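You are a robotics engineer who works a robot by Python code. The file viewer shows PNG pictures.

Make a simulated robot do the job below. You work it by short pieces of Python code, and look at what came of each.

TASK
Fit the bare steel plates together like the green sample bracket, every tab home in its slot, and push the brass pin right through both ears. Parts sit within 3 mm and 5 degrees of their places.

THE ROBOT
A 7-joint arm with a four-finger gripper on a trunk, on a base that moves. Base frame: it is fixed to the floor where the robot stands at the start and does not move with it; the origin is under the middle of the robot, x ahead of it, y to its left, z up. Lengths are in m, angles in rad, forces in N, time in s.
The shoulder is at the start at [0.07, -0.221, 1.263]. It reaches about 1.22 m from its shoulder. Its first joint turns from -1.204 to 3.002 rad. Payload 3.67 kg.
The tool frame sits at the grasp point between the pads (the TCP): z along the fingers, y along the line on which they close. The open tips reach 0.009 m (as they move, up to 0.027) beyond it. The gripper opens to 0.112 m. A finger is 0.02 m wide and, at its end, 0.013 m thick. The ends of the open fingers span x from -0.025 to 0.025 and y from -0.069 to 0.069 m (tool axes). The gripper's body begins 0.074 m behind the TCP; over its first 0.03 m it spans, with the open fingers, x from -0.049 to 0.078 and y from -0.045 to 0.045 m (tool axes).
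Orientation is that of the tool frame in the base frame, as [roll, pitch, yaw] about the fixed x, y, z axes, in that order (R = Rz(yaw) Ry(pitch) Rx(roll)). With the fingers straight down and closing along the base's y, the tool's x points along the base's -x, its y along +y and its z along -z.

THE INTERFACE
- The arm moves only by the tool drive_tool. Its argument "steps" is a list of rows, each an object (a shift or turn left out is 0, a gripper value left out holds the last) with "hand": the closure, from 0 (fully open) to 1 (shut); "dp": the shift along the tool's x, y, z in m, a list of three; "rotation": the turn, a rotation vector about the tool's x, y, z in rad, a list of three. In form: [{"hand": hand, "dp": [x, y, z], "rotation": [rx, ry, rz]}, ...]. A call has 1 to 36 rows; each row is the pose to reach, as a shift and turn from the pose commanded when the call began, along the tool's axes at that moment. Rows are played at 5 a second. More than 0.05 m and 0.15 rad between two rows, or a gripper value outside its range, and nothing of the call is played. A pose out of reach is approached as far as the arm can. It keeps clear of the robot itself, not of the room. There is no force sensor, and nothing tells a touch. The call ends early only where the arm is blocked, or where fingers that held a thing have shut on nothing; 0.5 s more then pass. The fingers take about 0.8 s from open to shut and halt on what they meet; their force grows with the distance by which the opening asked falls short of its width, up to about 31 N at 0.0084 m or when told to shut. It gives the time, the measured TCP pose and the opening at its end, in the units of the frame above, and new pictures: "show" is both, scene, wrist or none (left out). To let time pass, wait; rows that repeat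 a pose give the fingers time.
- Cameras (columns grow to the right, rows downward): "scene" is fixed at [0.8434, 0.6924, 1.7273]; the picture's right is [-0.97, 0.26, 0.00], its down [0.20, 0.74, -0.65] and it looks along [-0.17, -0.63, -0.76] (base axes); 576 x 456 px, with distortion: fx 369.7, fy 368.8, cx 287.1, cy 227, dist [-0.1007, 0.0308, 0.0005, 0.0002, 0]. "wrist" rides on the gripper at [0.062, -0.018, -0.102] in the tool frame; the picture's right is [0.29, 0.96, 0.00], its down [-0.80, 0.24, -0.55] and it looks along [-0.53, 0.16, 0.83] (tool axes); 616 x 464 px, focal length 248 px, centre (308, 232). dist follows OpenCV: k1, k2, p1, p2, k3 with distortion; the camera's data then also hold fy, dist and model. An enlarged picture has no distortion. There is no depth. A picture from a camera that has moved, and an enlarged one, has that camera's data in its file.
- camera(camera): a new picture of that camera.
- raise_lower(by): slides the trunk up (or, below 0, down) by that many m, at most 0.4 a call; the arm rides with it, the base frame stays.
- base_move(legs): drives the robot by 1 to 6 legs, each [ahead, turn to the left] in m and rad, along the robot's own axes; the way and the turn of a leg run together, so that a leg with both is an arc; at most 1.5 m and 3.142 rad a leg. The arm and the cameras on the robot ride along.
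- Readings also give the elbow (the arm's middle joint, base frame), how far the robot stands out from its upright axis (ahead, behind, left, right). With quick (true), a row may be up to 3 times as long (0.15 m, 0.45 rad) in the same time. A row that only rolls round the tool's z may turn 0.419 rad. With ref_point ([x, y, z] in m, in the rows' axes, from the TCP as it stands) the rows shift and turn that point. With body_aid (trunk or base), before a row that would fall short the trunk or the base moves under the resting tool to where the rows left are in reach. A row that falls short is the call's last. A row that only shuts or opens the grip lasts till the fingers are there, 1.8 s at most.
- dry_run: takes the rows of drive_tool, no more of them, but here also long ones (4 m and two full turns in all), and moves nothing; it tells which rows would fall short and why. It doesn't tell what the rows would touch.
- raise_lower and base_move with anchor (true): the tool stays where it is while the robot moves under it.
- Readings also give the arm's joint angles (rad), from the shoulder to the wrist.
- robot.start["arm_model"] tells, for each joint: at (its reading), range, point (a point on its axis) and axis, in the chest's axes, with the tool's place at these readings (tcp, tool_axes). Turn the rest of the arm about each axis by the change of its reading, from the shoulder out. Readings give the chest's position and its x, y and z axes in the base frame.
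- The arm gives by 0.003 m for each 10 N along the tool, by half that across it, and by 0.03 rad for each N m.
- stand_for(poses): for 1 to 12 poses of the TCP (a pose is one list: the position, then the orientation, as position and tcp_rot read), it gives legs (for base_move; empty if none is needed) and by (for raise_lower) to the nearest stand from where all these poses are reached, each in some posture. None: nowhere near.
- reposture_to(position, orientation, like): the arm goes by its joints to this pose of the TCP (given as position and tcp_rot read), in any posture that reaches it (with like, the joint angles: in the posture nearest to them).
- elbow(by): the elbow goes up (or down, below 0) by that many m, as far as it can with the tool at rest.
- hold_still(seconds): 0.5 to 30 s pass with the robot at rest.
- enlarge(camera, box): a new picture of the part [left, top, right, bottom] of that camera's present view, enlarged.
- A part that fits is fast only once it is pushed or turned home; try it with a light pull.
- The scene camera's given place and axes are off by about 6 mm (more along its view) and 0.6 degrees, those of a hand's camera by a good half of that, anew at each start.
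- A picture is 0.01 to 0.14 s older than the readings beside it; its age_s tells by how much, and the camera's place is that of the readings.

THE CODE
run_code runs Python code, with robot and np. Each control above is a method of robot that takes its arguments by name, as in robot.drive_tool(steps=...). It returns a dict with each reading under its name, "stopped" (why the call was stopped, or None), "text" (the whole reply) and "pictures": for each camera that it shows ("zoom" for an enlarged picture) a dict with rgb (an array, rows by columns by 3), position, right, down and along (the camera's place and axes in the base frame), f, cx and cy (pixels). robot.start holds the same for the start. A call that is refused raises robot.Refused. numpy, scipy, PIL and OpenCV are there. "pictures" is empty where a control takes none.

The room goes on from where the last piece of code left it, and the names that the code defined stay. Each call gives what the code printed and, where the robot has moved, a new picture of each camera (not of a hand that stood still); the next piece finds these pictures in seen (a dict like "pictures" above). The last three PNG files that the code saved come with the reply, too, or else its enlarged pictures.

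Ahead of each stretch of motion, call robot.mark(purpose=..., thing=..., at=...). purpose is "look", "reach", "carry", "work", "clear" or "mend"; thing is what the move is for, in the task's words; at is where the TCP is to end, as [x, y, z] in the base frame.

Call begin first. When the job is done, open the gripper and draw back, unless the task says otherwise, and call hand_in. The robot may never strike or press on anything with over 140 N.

Request:
begin()

```text
The code runs in /workdir/runs/start0.
t: 0.0
position: [0.5009, 0.1957, 1.1891]
tcp_rot: [-3.14, 0.001, -3.14]
gripper_width: 0.1117
joint angles: [2.639, -0.086, 0.901, 1.962, -0.459, -0.845, 1.173]
elbow: [0.3406, -0.1479, 1.7037]
trunk travel left (down, up): [-0.711, 0.129]
robot x, y, heading: [0.0007, -0.003, 0.003]
stands out: [0.563, 0.28, 0.3, 0.3]
chest position: [0.0005, -0.0007, 1.2643]
chest axes: [[1.0, 0.0, -0.0001], [0.0, 1.0, 0.0001], [0.0001, -0.0001, 1.0]]
at 0 s; pictures: scene, wrist
```

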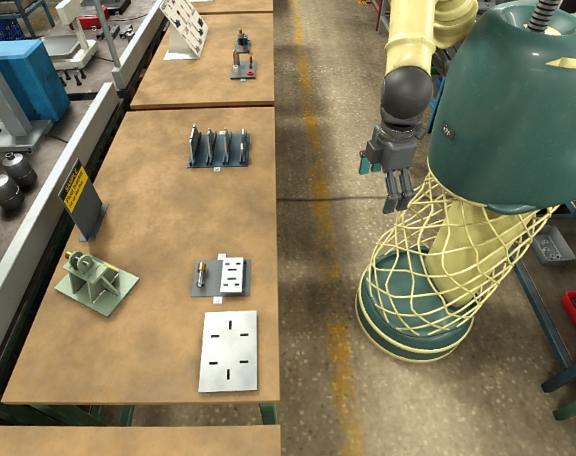

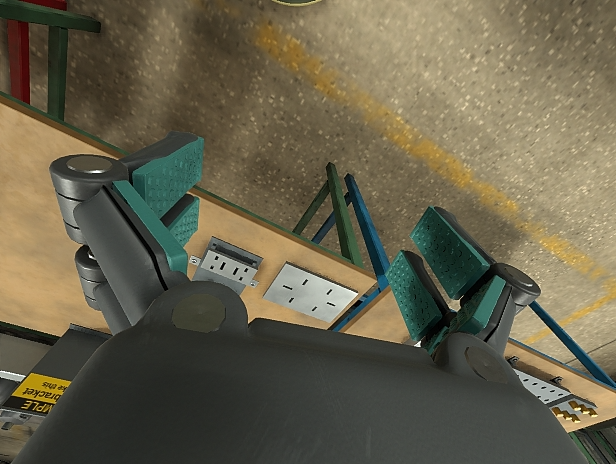

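```python
print(robot.start.keys())
print(robot.start['text'])
print(robot.start['arm_model'])
for k,v in robot.start['pictures'].items():
    print(k,{a:b for a,b in v.items() if a!='rgb'})
from PIL import Image
def enl(cam,box,name=None):
    r=robot.enlarge(camera=cam,box=box)
    p=r['pictures']['zoom']
    if name: Image.fromarray(p['rgb']).save(name)
    return p
a=enl('scene',[45,235,145,325],'a.png')
b=enl('scene',[175,110,270,185],'b.png')
c=enl('scene',[180,240,270,315],'c.png')
print({k:v for k,v in a.items() if k!='rgb'},a['rgb'].shape)
```

```text
dict_keys(['stopped', 'text', 't', 'position', 'tcp_rot', 'gripper_width', 'joint angles', 'elbow', 'trunk travel left (down, up)', 'robot x, y, heading', 'stands out', 'chest position', 'chest axes', 'pictures', 'arm_model'])
t: 0.0
position: [0.5009, 0.1957, 1.1891]
tcp_rot: [-3.14, 0.001, -3.14]
gripper_width: 0.1117
joint angles: [2.639, -0.086, 0.901, 1.962, -0.459, -0.845, 1.173]
elbow: [0.3406, -0.1479, 1.7037]
trunk travel left (down, up): [-0.711, 0.129]
robot x, y, heading: [0.0007, -0.003, 0.003]
stands out: [0.563, 0.28, 0.3, 0.3]
chest position: [0.0005, -0.0007, 1.2643]
chest axes: [[1.0, 0.0, -0.0001], [0.0, 1.0, 0.0001], [0.0001, -0.0001, 1.0]]
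{'at': [2.63876, -0.08482, 0.90094, 1.96175, -0.4592, -0.84561, 1.17251], 'range': [[-1.15192, 2.96706], [-0.40143, 2.56563], [-2.56563, 2.56563], [0.03491, 2.51327], [-2.86234, 2.86234], [-2.00713, 2.00713], [-3.00197, 3.00197]], 'point': [[0.0698, -0.1361, 0.0001], [0.0698, -0.2214, 0.0001], [0.1447, -0.2081, 0.1363], [0.3382, -0.1487, 0.4411], [0.4062, -0.029, 0.3637], [0.501, 0.1961, 0.1473], [0.501, 0.1961, 0.0923]], 'axis': [[0.0, -1.0, 0.0001], [0.8763, 0.0, -0.4818], [0.4801, 0.0848, 0.8731], [-0.7122, 0.6187, 0.3315], [0.2905, 0.6898, -0.6632], [0.9217, -0.3879, 0.0003], [0.0003, 0.0001, -1.0]], 'slides': [False, False, False, False, False, False, False], 'tcp': [0.501, 0.1961, -0.0742], 'tool_axes': [[-1.0, 0.0001, -0.0003], [0.0001, 1.0, 0.0001], [0.0003, 0.0001, -1.0]]}
scene {'position': array([0.8434, 0.6924, 1.7273]), 'right': array([-0.9663,  0.2573,  0.    ]), 'down': array([ 0.1961,  0.7367, -0.6471]), 'along': array([-0.1665, -0.6253, -0.7624]), 'f': 369.7, 'cx': 287.1, 'cy': 227.0, 'fy': 368.8, 'dist': array([-0.1007,  0.0308,  0.0005,  0.0002,  0.    ]), 'model': 'radial', 'age_s': 0.035}
wrist {'position': array([0.4402, 0.1763, 1.2925]), 'right': array([-2.867e-01,  9.580e-01,  3.000e-04]), 'down': array([0.7979, 0.2385, 0.5535]), 'along': array([ 0.5302,  0.1589, -0.8328]), 'f': 248.5, 'cx': 308.0, 'cy': 232.0, 'age_s': 0.03}
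{'position': array([0.8434, 0.6924, 1.7273]), 'right': array([-0.9663,  0.2573,  0.    ]), 'down': array([ 0.1961,  0.7367, -0.6471]), 'along': array([-0.1665, -0.6253, -0.7624]), 'f': 1773.5, 'cx': 1242.5, 'cy': -39.2, 'age_s': 0.035} (454, 576, 3)
at 0 s; pictures: a.png, b.png, c.png
```

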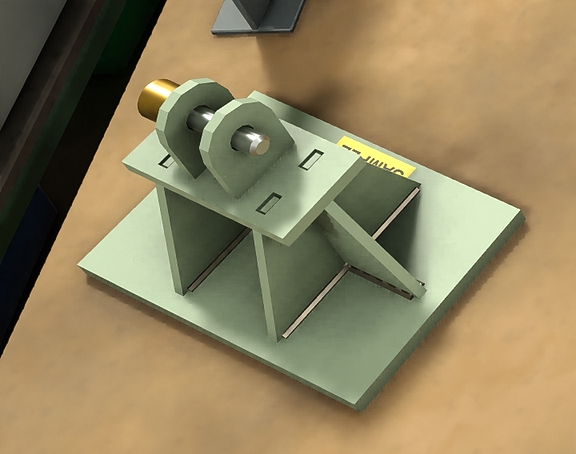

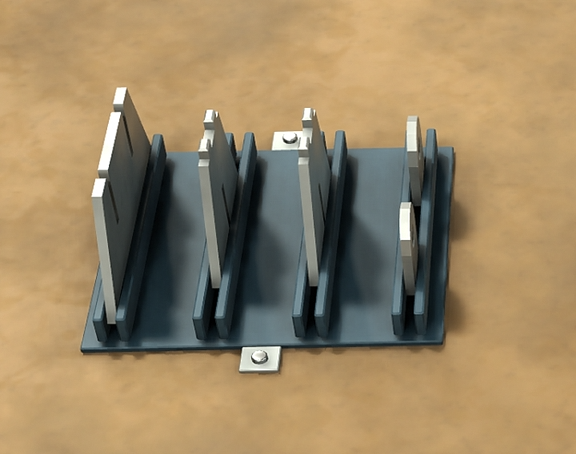

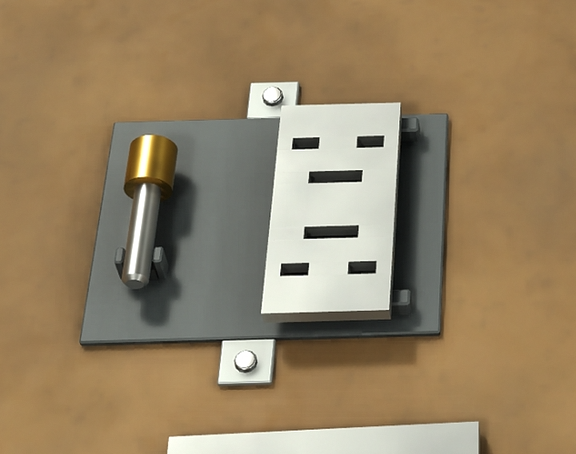

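```python
d=enl('scene',[175,300,285,400],'a.png')
e=enl('scene',[45,150,145,250],'b.png')
f=enl('wrist',[180,215,380,345],'c.png')
```

```text
at 0 s; pictures: a.png, b.png, c.png
```

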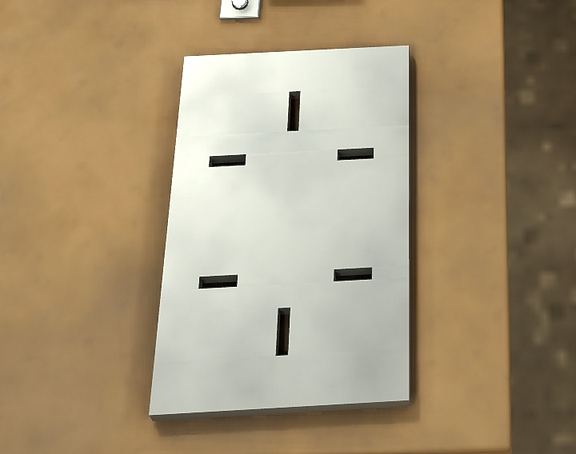

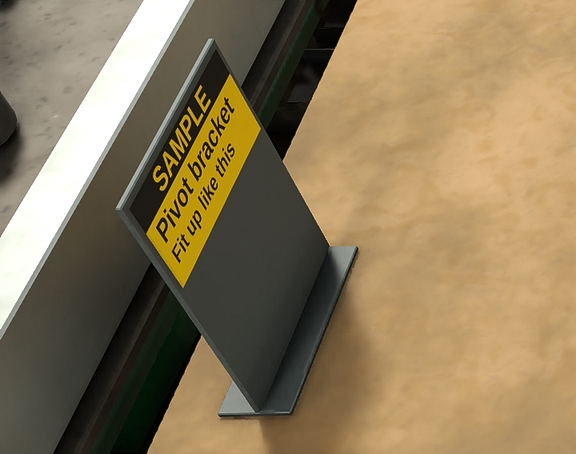

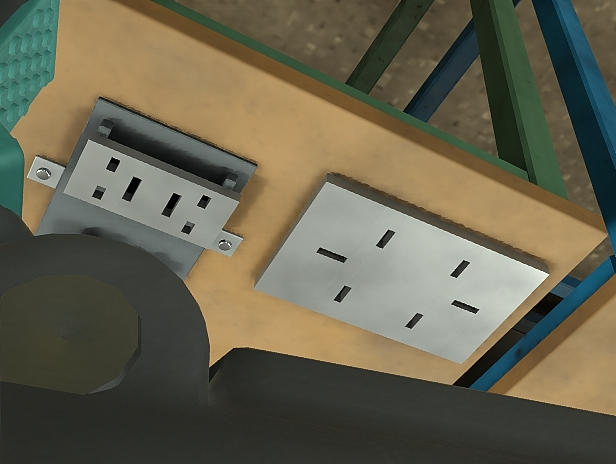

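```python
import cv2
from scipy.spatial.transform import Rotation as Rot
np.set_printoptions(precision=4,suppress=True,linewidth=160)
def camR(p):
    M=np.array([p['right'],p['down'],p['along']]).T
    U,_,Vt=np.linalg.svd(M); return U@Vt
def ray(p,uv):
    if 'dist' in p:
        K=np.array([[p['f'],0,p['cx']],[0,p['fy'],p['cy']],[0,0,1]])
        x,y=cv2.undistortPoints(np.array([[uv]],float),K,np.array(p['dist']))[0,0]
    else:
        x=(uv[0]-p['cx'])/p['f'];y=(uv[1]-p['cy'])/p.get('fy',p['f'])
    v=camR(p)@np.array([x,y,1.]);return np.array(p['position'],float),v/np.linalg.norm(v)
def onz(p,uv,z):
    o,v=ray(p,uv);return o+v*(z-o[2])/v[2]
def tri(*obs):
    A=np.zeros((3,3));B=np.zeros(3);rs=[ray(p,uv) for p,uv in obs]
    for o,v in rs:
        M=np.eye(3)-np.outer(v,v);A+=M;B+=M@o
    X=np.linalg.solve(A,B)
    return X,[np.linalg.norm(np.cross(X-o,v)) for o,v in rs]
def proj(p,X):
    X=np.atleast_2d(X);c=(X-p['position'])@camR(p)
    if 'dist' in p:
        K=np.array([[p['f'],0,p['cx']],[0,p['fy'],p['cy']],[0,0,1]])
        return cv2.projectPoints(c,np.zeros(3),np.zeros(3),K,np.array(p['dist']))[0][:,0]
    return np.c_[p['f']*c[:,0]/c[:,2]+p['cx'],p.get('fy',p['f'])*c[:,1]/c[:,2]+p['cy']]
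P=[]
for u,w in zip([(184,57),(409,45),(409,400),(149,415),(293.5,111),(227,160.5),(355.5,154),(218,282),(353,274),(283,331)],[(327,180),(549,274),(463,363),(255,287)][3:]+[(327,180),(549,274),(463,363)]+[(332,255),(343,294),(385,239),(414,321),(460,269),(465,307)]):
    X,r=tri((d,u),(f,w));print(X,np.round(r,4));P.append(X)
P=np.array(P)
print([np.linalg.norm(P[i]-P[(i+1)%4]) for i in range(4)])
for u,w in zip([(281,105),(401,102),(391,311),(261,313)],[(63,193),(88,140),(239,202),(209,250)]):
    X,r=tri((c,u),(f,w));print(X,np.round(r,4))
for u,w in zip([(273,96),(245,360)],[(43,174),(225,245)]):
    X,r=tri((c,u),(f,w));print(X,np.round(r,4))
```

```text
[0.9353 0.2077 0.8628] [0.0019 0.0019]
[0.805  0.2361 0.8655] [0.0018 0.0018]
[0.8477 0.4311 0.866 ] [0.0039 0.0039]
[0.977  0.4036 0.8638] [0.0033 0.0033]
[0.8785 0.259  0.8652] [0.0026 0.0026]
[0.9197 0.2787 0.8649] [0.0028 0.0028]
[0.8489 0.294  0.8658] [0.0029 0.0029]
[0.9342 0.345  0.8648] [0.0037 0.0037]
[0.863  0.3605 0.8662] [0.0032 0.0032]
[0.9045 0.38   0.8656] [0.0037 0.0037]
[np.float64(0.13340149329373222), np.float64(0.1996376777250545), np.float64(0.1321984658597426), np.float64(0.2003006526489907)]
[0.8618 0.0557 0.8765] [0.0019 0.0019]
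[0.8066 0.0696 0.8776] [0.0018 0.0018]
[0.8322 0.1791 0.8778] [0.0027 0.0027]
[0.8874 0.1657 0.8777] [0.0023 0.0023]
[0.8653 0.0355 0.8583] [0.0022 0.0022]
[0.8986 0.1763 0.8591] [0.0021 0.0021]
at 0 s; pictures: none, as the robot has not moved
```

```python
def up(p,s=2,name=None,box=None):
    im=Image.fromarray(p['rgb'])
    if box: im=im.crop(box)
    im=im.resize((int(im.width*s),int(im.height*s)),Image.BICUBIC)
    if name: im.save(name)
    return im
r1=enl('scene',[180,118,255,177]);up(r1,2,'a.png')
s1=enl('scene',[50,243,142,320]);up(s1,2,'b.png')
s2=enl('scene',[60,248,115,291]);up(s2,2,'c.png')
for p in (r1,s1,s2): print(p['f'],p['cx'],p['cy'],p['rgb'].shape)
```

```text
2758.6 814.5 829.6 (454, 576, 3)
2070.4 1395.2 -91.4 (454, 576, 3)
3532.3 2257.0 -193.6 (454, 576, 3)
at 0 s; pictures: a.png, b.png, c.png
```

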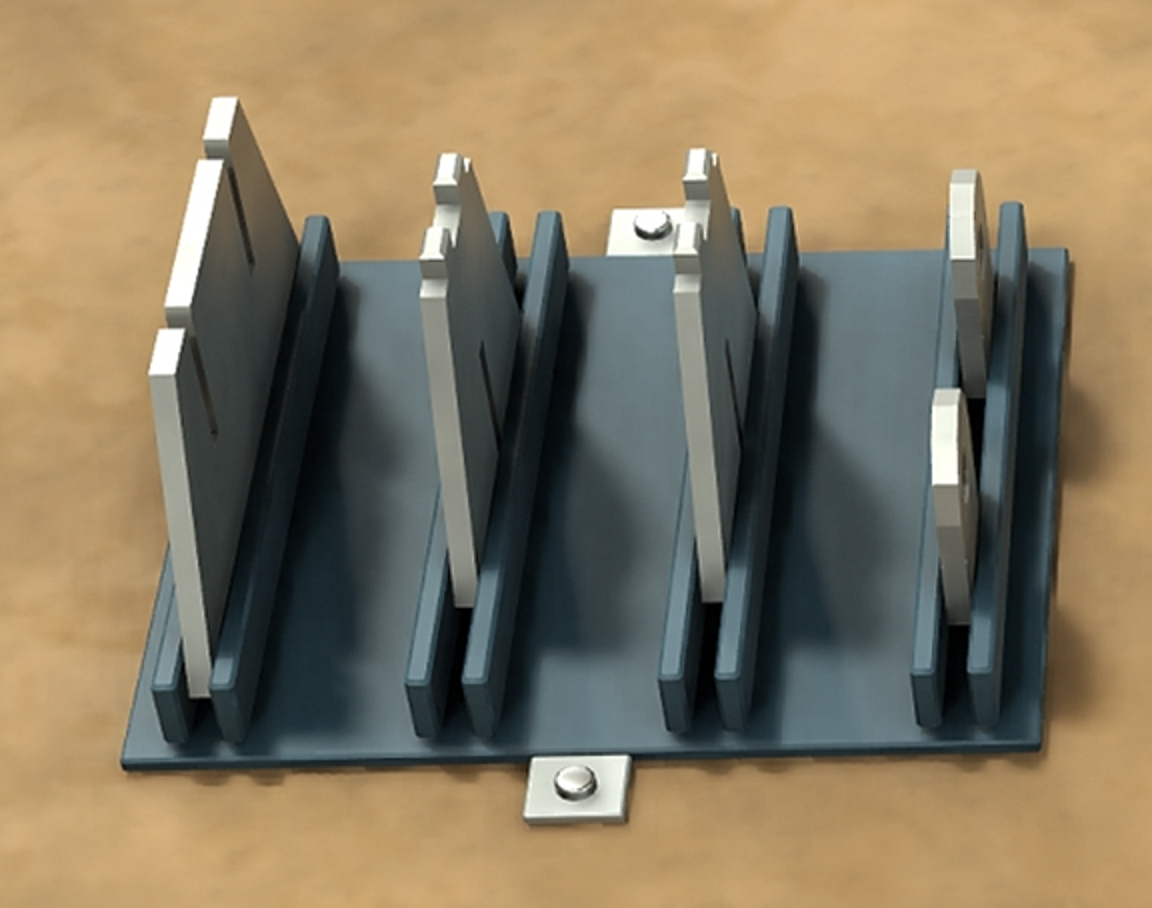

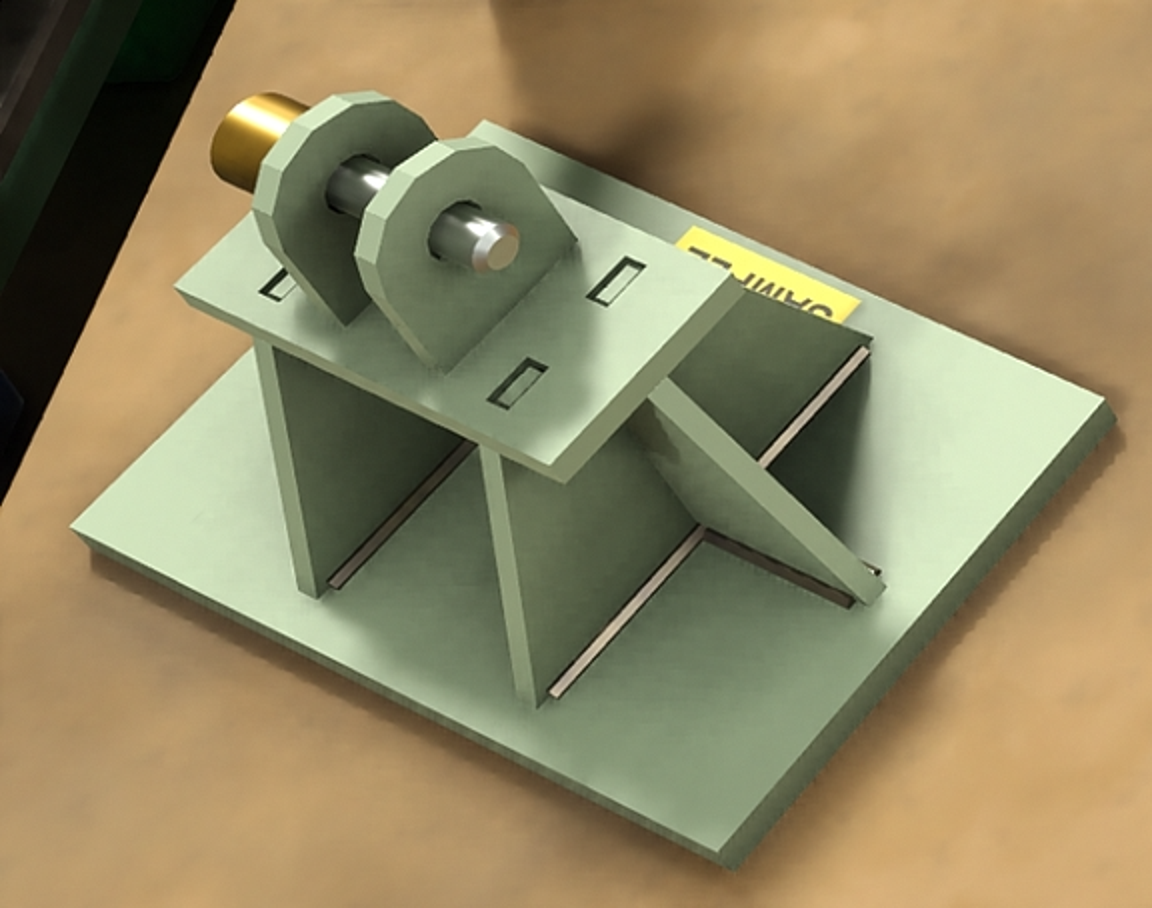

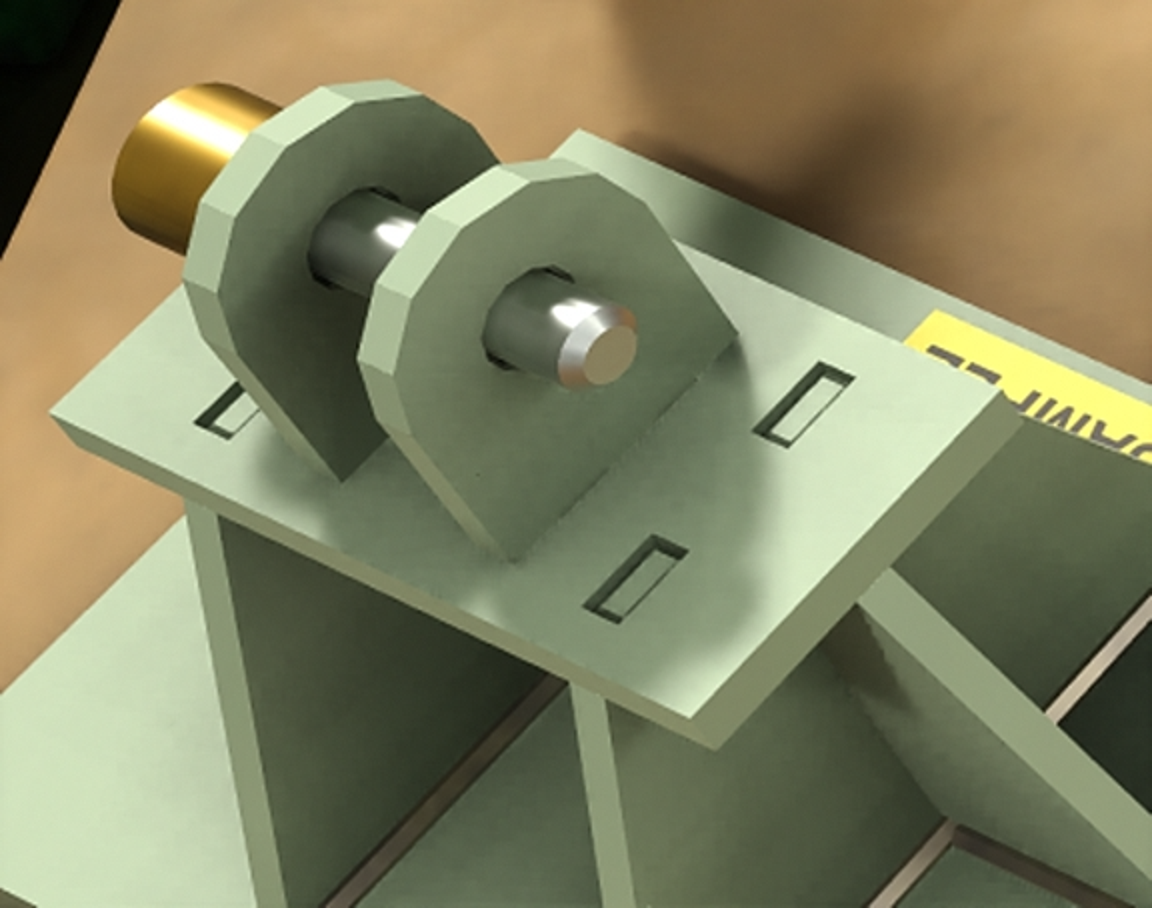

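```python
H=lambda uv:((uv[0]+.5)/2-.5,(uv[1]+.5)/2-.5)
print('rack base')
Q=[onz(r1,H(u),0.859) for u in [(122,762),(1041,743),(1068,248)]]
for q in Q: print(q)
print(Q[1]-Q[0],np.degrees(np.arctan2(*(Q[0]-Q[1])[[1,0]])),Q[2]-Q[1],np.degrees(np.arctan2(*(Q[1]-Q[2])[[1,0]])))
print('base plate')
Q=[onz(d,u,0.865) for u in [(184,57),(409,45),(409,400),(149,415)]]
for i in range(4): v=Q[(i+1)%4]-Q[i];print(Q[i],np.linalg.norm(v),np.degrees(np.arctan2(v[1],v[0])))
print('sample')
Q=[onz(s1,H(u),0.865) for u in [(69,528),(721,852),(1104,399),(483,120)]]
for i in range(4): v=Q[(i+1)%4]-Q[i];print(Q[i],np.linalg.norm(v),np.degrees(np.arctan2(v[1],v[0])))
Sc=np.mean(Q,0);sx=(Q[1]-Q[0]+Q[2]-Q[3]);sx/=np.linalg.norm(sx);sy=np.cross([0,0,1],sx);SR=np.c_[sx,sy,[0,0,1]]
def onplane(p,uv,X0,n):
    o,v=ray(p,uv);return o+v*np.dot(X0-o,n)/np.dot(v,n)
for u in [(538,708),(519,698),(318,598),(300,590),(873,340),(872,603),(886,588)]:
    print(u,(onz(s1,H(u),0.865)-Sc)@SR*1000)
for z in (0.945,0.95,0.955,0.96,0.965):
    print(z,[((onz(s1,H(u),z)-Sc)@SR*1000)[:2].round(1) for u in [(174,286),(550,465),(732,274)]])
```

```text
rack base
[ 0.9301 -0.3852  0.859 ]
[ 0.7161 -0.3354  0.859 ]
[ 0.6712 -0.5297  0.859 ]
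[-0.214   0.0498  0.    ] -13.09550068470839 [-0.0449 -0.1943  0.    ] 76.99847003086492
base plate
[0.9341 0.2109 0.865 ] 0.13277889043892938 168.45935220544558
[0.804  0.2375 0.865 ] 0.20057728889235296 78.17712987432256
[0.8451 0.4338 0.865 ] 0.13240868834043784 -11.763690773790374
[0.9748 0.4068 0.865 ] 0.20006036259017634 -101.7172880630959
sample
[1.3394 0.0328 0.865 ] 0.2007321189069691 140.47890737259084
[1.1845 0.1606 0.865 ] 0.13158997247403148 -129.5055576045425
[1.1008 0.059  0.865 ] 0.20039463716838388 -39.72304789019674
[ 1.2549 -0.069   0.865 ] 0.13229666113196628 50.347661682985915
(538, 708) [ 36.3896 -55.6354  -0.    ]
(519, 698) [ 30.5021 -55.5197   0.    ]
(318, 598) [-31.8711 -55.4228   0.    ]
(300, 590) [-37.3676 -55.6042   0.    ]
(873, 340) [37.1563 55.5847  0.    ]
(872, 603) [87.5523 -1.9241  0.    ]
(886, 588) [87.792   2.5869  0.    ]
0.945 [array([-54.7, -28.2]), array([ 57. , -28.4]), array([57.6, 27. ])]
0.95 [array([-49.8, -29.7]), array([ 61.2, -29.9]), array([61.7, 25.2])]
0.955 [array([-45. , -31.2]), array([ 65.3, -31.3]), array([65.9, 23.4])]
0.96 [array([-40.2, -32.6]), array([ 69.4, -32.8]), array([70. , 21.6])]
0.965 [array([-35.3, -34.1]), array([ 73.5, -34.3]), array([74.1, 19.7])]
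at 0 s; pictures: none, as the robot has not moved
```

```python
ang=np.radians(-12)
e1=np.array([np.cos(ang),np.sin(ang),0]);e2=np.array([-np.sin(ang),np.cos(ang),0]);Z=np.array([0,0,1.])
def Rdown(xdir):
    x=np.array(xdir,float);x/=np.linalg.norm(x);z=-Z;return np.c_[x,np.cross(z,x),z]
RA=Rdown(-e2);RB=Rdown(-e1)
rpy=lambda R:list(Rot.from_matrix(R).as_euler('xyz'))
poses=[[0.89,-0.47,0.94]+rpy(RA),[0.89,-0.47,1.08]+rpy(RA),[0.70,-0.45,0.91]+rpy(RA),[0.89,0.32,0.93]+rpy(RA),[0.90,0.36,1.06]+rpy(RB),[0.90,0.36,0.93]+rpy(RB),[0.92,0.08,0.89]+rpy(RA)]
print(robot.stand_for(poses=poses)['text'])
S0=robot.start['pictures']['scene']
for u in [(279,402),(274,108),(2,402)]:
    X=onz(S0,u,0.857);print(X,X@e1,X@e2)
g=enl('scene',[350,130,440,220]);up(g,2,'a.png')
g2=enl('wrist',[380,190,560,380]);up(g2,1.5,'b.png')
g3=enl('wrist',[40,120,240,340]);up(g3,1.5,'c.png')
```

```text
legs: [[0.0, 0.785], [0.2121, 0.0], [0.0, -0.785]]
by: 0.0
[0.8032 0.4709 0.857 ] 0.6877306990379027 0.6275916055053681
[ 0.5342 -0.6888  0.857 ] 0.6657337148562829 -0.5627071561937196
[1.4275 0.3227 0.857 ] 1.3292030369348364 0.6123955286745744
at 0 s; pictures: scene, wrist, a.png, b.png, c.png
```

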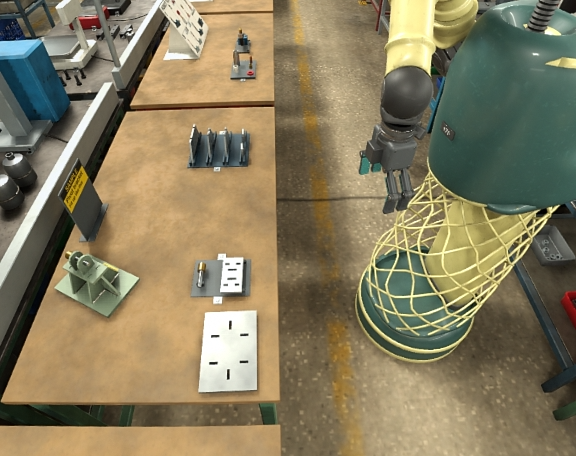

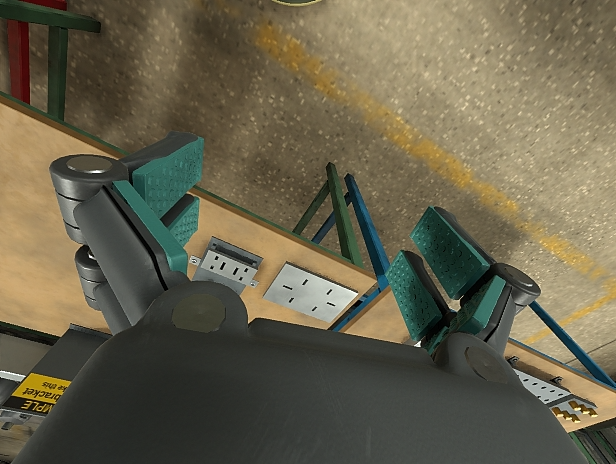

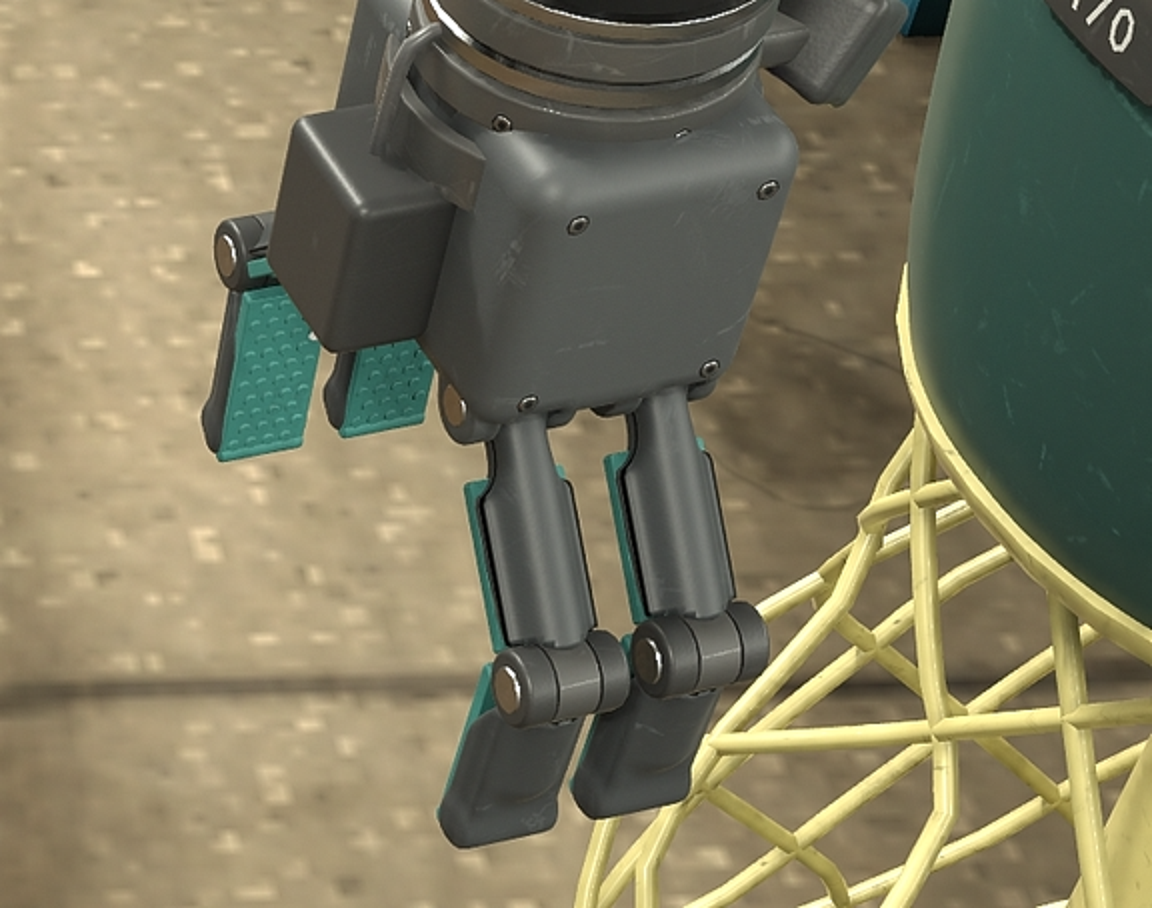

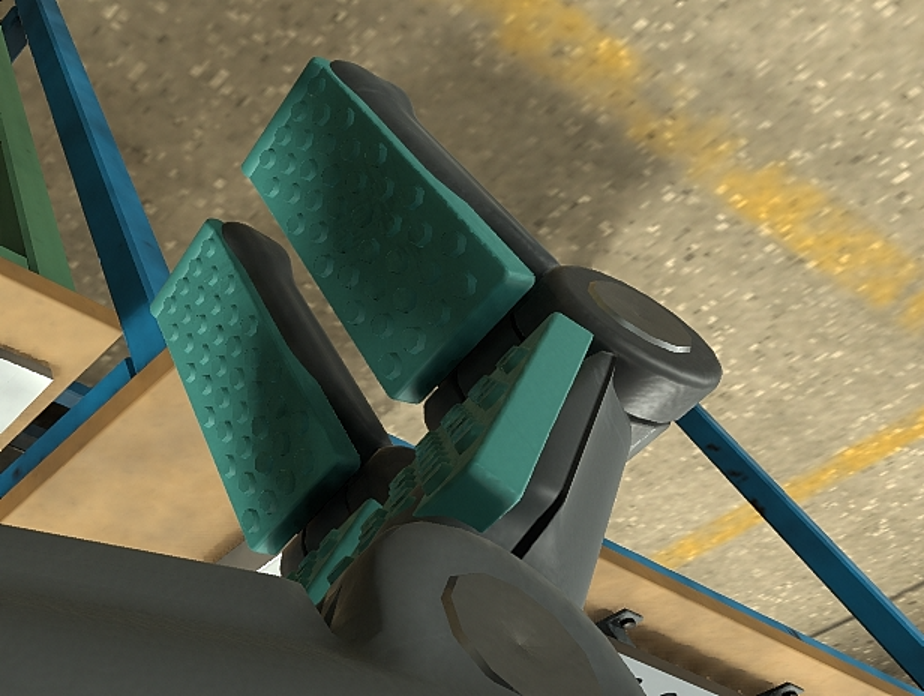

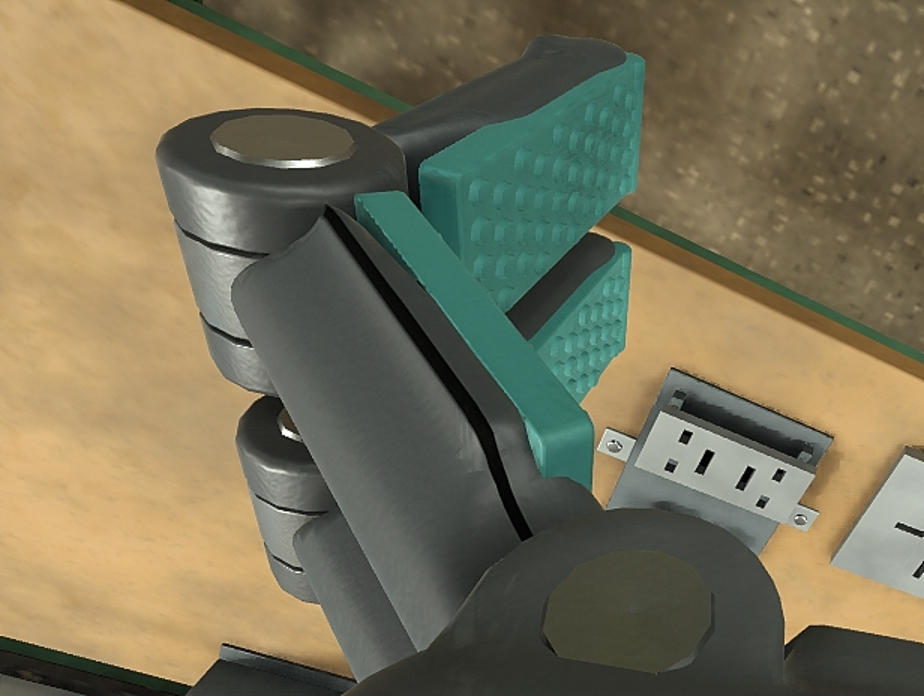

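```python
from scipy.optimize import least_squares
AM=robot.start['arm_model']
def fk(q):
    R=np.eye(3);t=np.zeros(3);el=None
    for i in range(7):
        a=np.array(AM['axis'][i]);p=np.array(AM['point'][i])
        Ri=Rot.from_rotvec(a/np.linalg.norm(a)*(q[i]-AM['at'][i])).as_matrix()
        if i==3: el=R@p+t
        t=R@(p-Ri@p)+t;R=R@Ri
    return R@np.array(AM['tcp'])+t,R@np.array(AM['tool_axes']).T,el
lo,hi=np.array(AM['range']).T
def ik(P,R,q0):
    def f(q):
        p,r,_=fk(q);return np.r_[(p-P)*100,Rot.from_matrix(r@R.T).as_rotvec()*30,(q-q0)*.05]
    s=least_squares(f,np.clip(q0,lo+1e-3,hi-1e-3),bounds=(lo,hi));return s.x,np.linalg.norm(s.fun[:6])
for L,T in [(0.2,0),(0.25,0),(0.28,0),(0.24,0.3),(0.22,0.4)]:
    pos=np.array([L*np.sin(T)/T,L*(1-np.cos(T))/T,1.2643]) if T else np.array([L,0,1.2643])
    Rc=Rot.from_rotvec([0,0,T]).as_matrix();print(L,T)
    for ps in poses:
        q,e=ik(Rc.T@(np.array(ps[:3])-pos),Rc.T@Rot.from_euler('xyz',ps[3:]).as_matrix(),np.array(AM['at']))
        print('  ',ps[:3],q.round(2),round(e,3))
```

```text
0.2 0
   [0.89, -0.47, 0.94] [ 2.31  0.87  0.27  1.81 -1.18 -0.85 -0.88] 0.0
   [0.89, -0.47, 1.08] [ 2.53  0.91  0.3   1.83 -1.11 -1.08 -0.92] 0.0
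   [0.7, -0.45, 0.91] [ 2.54  0.74 -0.18  2.23 -1.41 -0.47 -0.6 ] 0.0
   [0.89, 0.32, 0.93] [ 1.95 -0.29  0.83  1.34 -0.88 -0.92 -0.12] 0.0
   [0.9, 0.36, 1.06] [ 2.18 -0.4   0.76  1.24 -0.5  -1.01  1.25] 0.0
   [0.9, 0.36, 0.93] [ 1.96 -0.4   0.76  1.21 -0.72 -0.93  1.36] 0.0
   [0.92, 0.08, 0.89] [ 1.99  0.05  0.68  1.65 -1.04 -0.76 -0.19] 0.0
0.25 0
   [0.89, -0.47, 0.94] [ 2.41  0.88  0.16  1.93 -1.22 -0.79 -0.83] 0.0
   [0.89, -0.47, 1.08] [ 2.66  0.93  0.19  1.95 -1.13 -1.05 -0.88] 0.0
   [0.7, -0.45, 0.91] [ 2.56  0.65 -0.31  2.33 -1.51 -0.32 -0.49] 0.0
   [0.89, 0.32, 0.93] [ 2.   -0.3   0.84  1.46 -0.9  -0.86 -0.02] 0.0
   [0.9, 0.36, 1.06] [ 2.25 -0.4   0.79  1.37 -0.49 -0.94  1.31] 0.0
   [0.9, 0.36, 0.93] [ 2.02 -0.4   0.78  1.34 -0.75 -0.86  1.45] 0.0
   [0.92, 0.08, 0.89] [ 2.03  0.03  0.66  1.77 -1.09 -0.69 -0.08] 0.0
0.28 0
   [0.89, -0.47, 0.94] [ 2.47  0.88  0.08  2.   -1.25 -0.75 -0.8 ] 0.0
   [0.89, -0.47, 1.08] [ 2.74  0.93  0.1   2.02 -1.14 -1.02 -0.87] 0.0
   [0.7, -0.45, 0.91] [ 2.52  0.51 -0.4   2.39 -1.7  -0.14 -0.28] 0.0
   [0.89, 0.32, 0.93] [ 2.03 -0.31  0.85  1.53 -0.91 -0.83  0.04] 0.0
   [0.9, 0.36, 1.06] [ 2.29 -0.4   0.81  1.44 -0.49 -0.9   1.35] 0.0
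   [0.9, 0.36, 0.93] [ 2.04 -0.4   0.8   1.41 -0.77 -0.83  1.52] 0.0
   [0.92, 0.08, 0.89] [ 2.06  0.02  0.65  1.85 -1.12 -0.65 -0.01] 0.0
0.24 0.3
   [0.89, -0.47, 0.94] [ 2.9   0.96 -0.56  1.96 -1.1  -0.65 -1.02] 0.0
   [0.89, -0.47, 1.08] [ 2.97  0.66 -0.64  1.98 -0.63 -0.69 -1.37] 0.001
   [0.7, -0.45, 0.91] [ 2.58  0.58 -0.87  2.33 -1.87  0.11 -0.18] 0.0
   [0.89, 0.32, 0.93] [ 2.07  0.05  0.68  1.7  -0.98 -0.76  0.09] 0.0
   [0.9, 0.36, 1.06] [ 2.32 -0.12  0.56  1.63 -0.46 -0.8   1.32] 0.0
   [0.9, 0.36, 0.93] [ 2.16 -0.19  0.48  1.6  -0.5  -0.64  1.35] 0.0
   [0.92, 0.08, 0.89] [ 2.14  0.35  0.42  1.96 -1.19 -0.59  0.01] 0.0
0.22 0.4
   [0.89, -0.47, 0.94] [ 2.97  0.93 -0.75  1.92 -0.96 -0.6  -1.15] 0.001
   [0.89, -0.47, 1.08] [ 2.97  0.62 -0.81  1.94 -0.45 -0.66 -1.55] 0.001
   [0.7, -0.45, 0.91] [ 2.58  0.61 -1.    2.29 -1.89  0.2  -0.17] 0.0
   [0.89, 0.32, 0.93] [ 2.08  0.17  0.61  1.74 -1.   -0.74  0.09] 0.0
   [0.9, 0.36, 1.06] [ 2.33 -0.01  0.48  1.66 -0.48 -0.78  1.32] 0.0
   [0.9, 0.36, 0.93] [ 2.16 -0.08  0.41  1.64 -0.52 -0.62  1.34] 0.0
   [0.92, 0.08, 0.89] [ 2.18  0.47  0.34  1.97 -1.2  -0.59 -0.01] 0.0
at 0 s; pictures: none, as the robot has not moved
```

```python
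robot.mark(purpose='reach',thing='steel plates on the bench',at=[0.64,0.35,1.19])
r=robot.base_move(legs=[[0.21,0.27]]);print(r['text'])
print(robot.stand_for(poses=poses)['text'])
```

```text
t: 2.0
position: [0.6432, 0.3497, 1.1887]
tcp_rot: [3.141, -0.001, -2.874]
gripper_width: 0.1117
joint angles: [2.639, -0.086, 0.901, 1.962, -0.459, -0.845, 1.173]
elbow: [0.5765, -0.0259, 1.7055]
trunk travel left (down, up): [-0.711, 0.129]
robot x, y, heading: [0.2148, 0.0271, 0.267]
stands out: [0.564, 0.28, 0.3, 0.3]
chest position: [0.2128, 0.0292, 1.263]
chest axes: [[0.9647, 0.2633, -0.0009], [-0.2633, 0.9647, -0.0001], [0.0009, 0.0003, 1.0]]
legs: []
by: 0.0
at 2 s; pictures: scene, wrist
```

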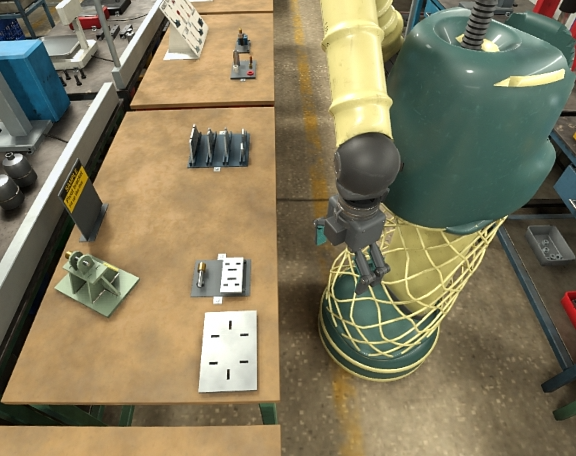

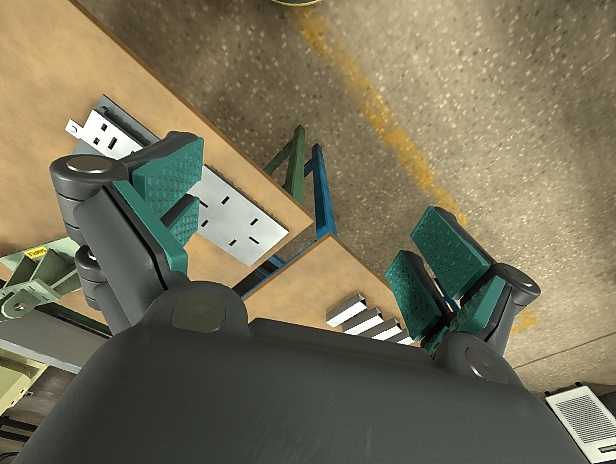

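```python
def pose(r): return np.array(r['position'],float),Rot.from_euler('xyz',r['tcp_rot']).as_matrix()
print(repr(r['position']),repr(r['tcp_rot']),repr(r['joint angles']))
for rr,pp in ((robot.start,robot.start['pictures']['wrist']),(r,seen['wrist'])):
    P,R=pose(rr);print(R.T@(pp['position']-P));print((R.T@camR(pp)).T)
last=r
w1a=enl('wrist',[190,170,300,275]);up(w1a,1.5,'a.png')
w1b=enl('wrist',[55,85,160,165]);up(w1b,1.5,'b.png')
w1c=enl('wrist',[0,235,110,325]);up(w1c,1.5,'c.png')
rr=robot.camera(camera='wrist');print(rr['text'],rr.keys())
STOP=[robot.start,r]
```

```text
[0.6432, 0.3497, 1.1887] [3.141, -0.001, -2.874] [2.639, -0.086, 0.901, 1.962, -0.459, -0.845, 1.173]
[ 0.0606 -0.0195 -0.1034]
[[ 0.2851  0.9585 -0.0021]
 [-0.7989  0.2364 -0.5531]
 [-0.5296  0.1594  0.8331]]
[ 0.0613 -0.0183 -0.1019]
[[ 0.2863  0.9581  0.0013]
 [-0.7976  0.2391 -0.5537]
 [-0.5308  0.1575  0.8327]]
taken dict_keys(['stopped', 'text', 'taken', 'pictures'])
at 2 s; pictures: a.png, b.png, c.png
```

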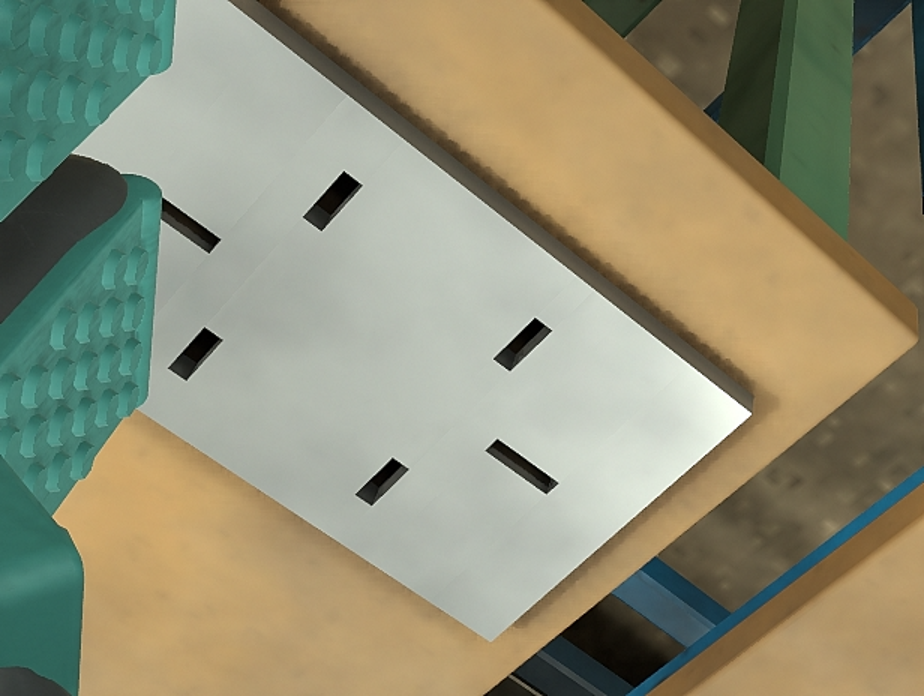

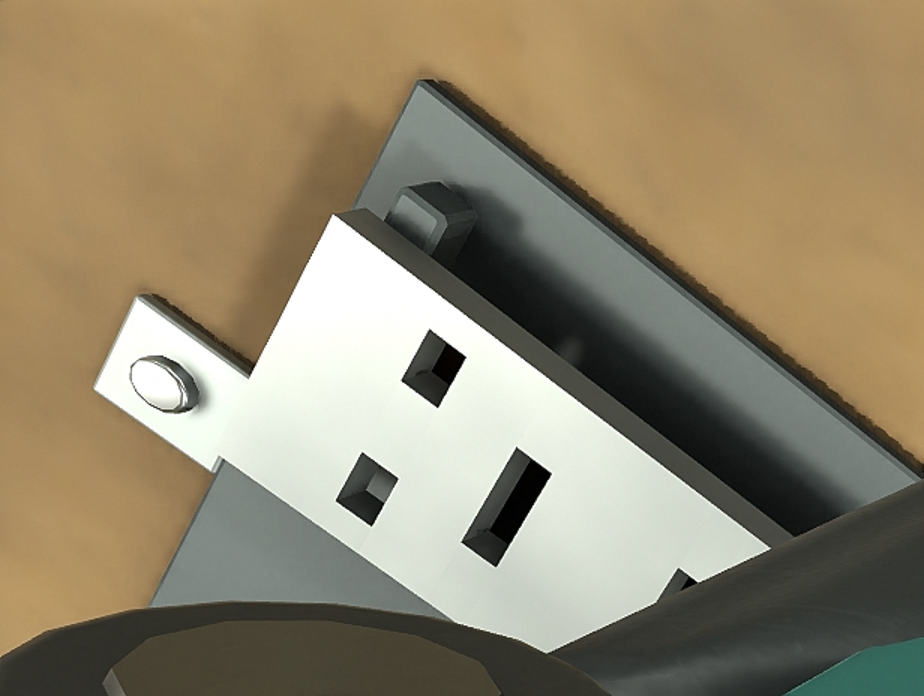

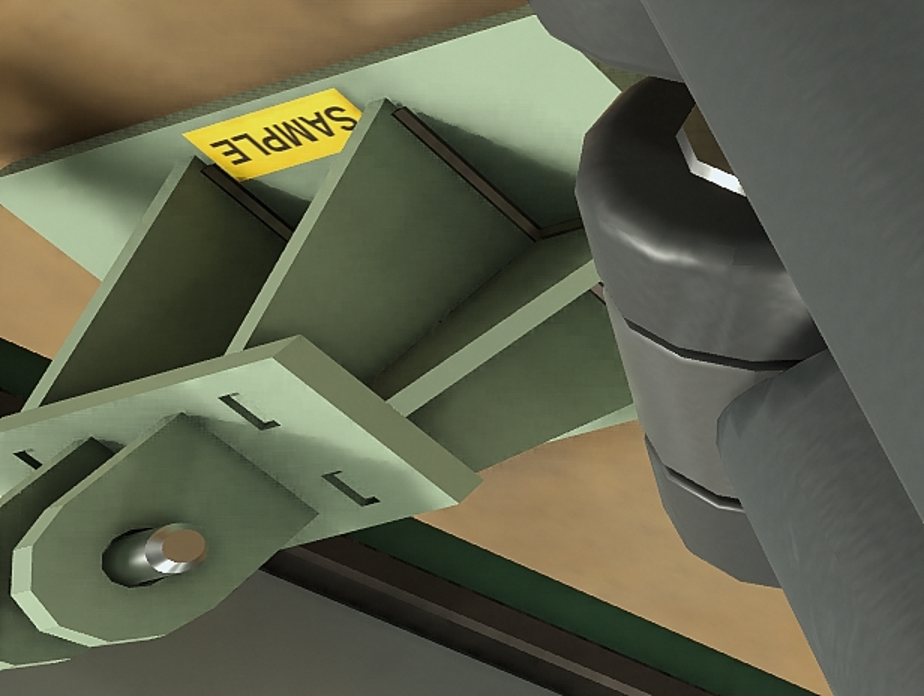

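```python
import time
from scipy import ndimage as ndi
def mosaic(cam,box,zoom=6):
    W,Hh=(576,456) if cam=='scene' else (616,464)
    tw,th=W/zoom,Hh/zoom
    l,t,rr_,bb=box
    ov=8 if cam=='wrist' else 10
    nx=max(1,int(np.ceil((rr_-l-ov)/(tw-ov))));ny=max(1,int(np.ceil((bb-t-ov)/(th-ov))))
    xs=np.linspace(l,rr_-tw,nx) if nx>1 else [(l+rr_-tw)/2]
    ys=np.linspace(t,bb-th,ny) if ny>1 else [(t+bb-th)/2]
    T=[]
    for y in ys:
        for x in xs:
            x=float(np.clip(x,0,W-tw));y=float(np.clip(y,0,Hh-th))
            T.append(robot.enlarge(camera=cam,box=[int(round(x)),int(round(y)),int(round(x+tw)),int(round(y+th))])['pictures']['zoom'])
    F=(369.7 if cam=='scene' else 248.5)*zoom
    x0=min(-p['cx']/p['f'] for p in T);x1=max((p['rgb'].shape[1]-p['cx'])/p['f'] for p in T)
    y0=min(-p['cy']/p['f'] for p in T);y1=max((p['rgb'].shape[0]-p['cy'])/p['f'] for p in T)
    cx=float(np.round(-x0*F));cy=float(np.round(-y0*F));MW=int((x1-x0)*F);MH=int((y1-y0)*F)
    acc=np.zeros((MH,MW,3),np.float32);ws=np.zeros((MH,MW),np.float32)
    for p in T:
        s=F/p['f'];M=np.array([[s,0,cx-s*(p['cx']-.5)],[0,s,cy-s*(p['cy']-.5)]])
        h_,w_=p['rgb'].shape[:2]
        wt=np.outer(np.clip(np.minimum(np.arange(h_),np.arange(h_)[::-1])-1,0.001,40),np.clip(np.minimum(np.arange(w_),np.arange(w_)[::-1])-1,0.001,40)).astype(np.float32)
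        im=cv2.warpAffine(p['rgb'].astype(np.float32),M,(MW,MH),flags=cv2.INTER_CUBIC,borderMode=cv2.BORDER_REPLICATE);wt=cv2.warpAffine(wt,M,(MW,MH))
        acc+=im*wt[...,None];ws+=wt
    out={k:T[0][k] for k in ('position','right','down','along')}
    out.update(f=F,cx=cx,cy=cy,cam=cam,rgb=np.clip(acc/np.maximum(ws,1e-9)[...,None],0,255).astype(np.uint8))
    return out
t0=time.time()
mS_base=mosaic('scene',[180,245,272,400]);print(time.time()-t0,mS_base['rgb'].shape)
mS_rack=mosaic('scene',[175,112,265,180])
mW1=mosaic('wrist',[55,85,300,275]);print(time.time()-t0,mW1['rgb'].shape)
up(mS_base,1.3,'a.png');up(mW1,0.8,'b.png')
import os;print(os.cpu_count())
```

```text
1.0948302745819092 (962, 613, 3)
5.014176845550537 (1143, 1473, 3)
2
at 2 s; pictures: a.png, b.png
```

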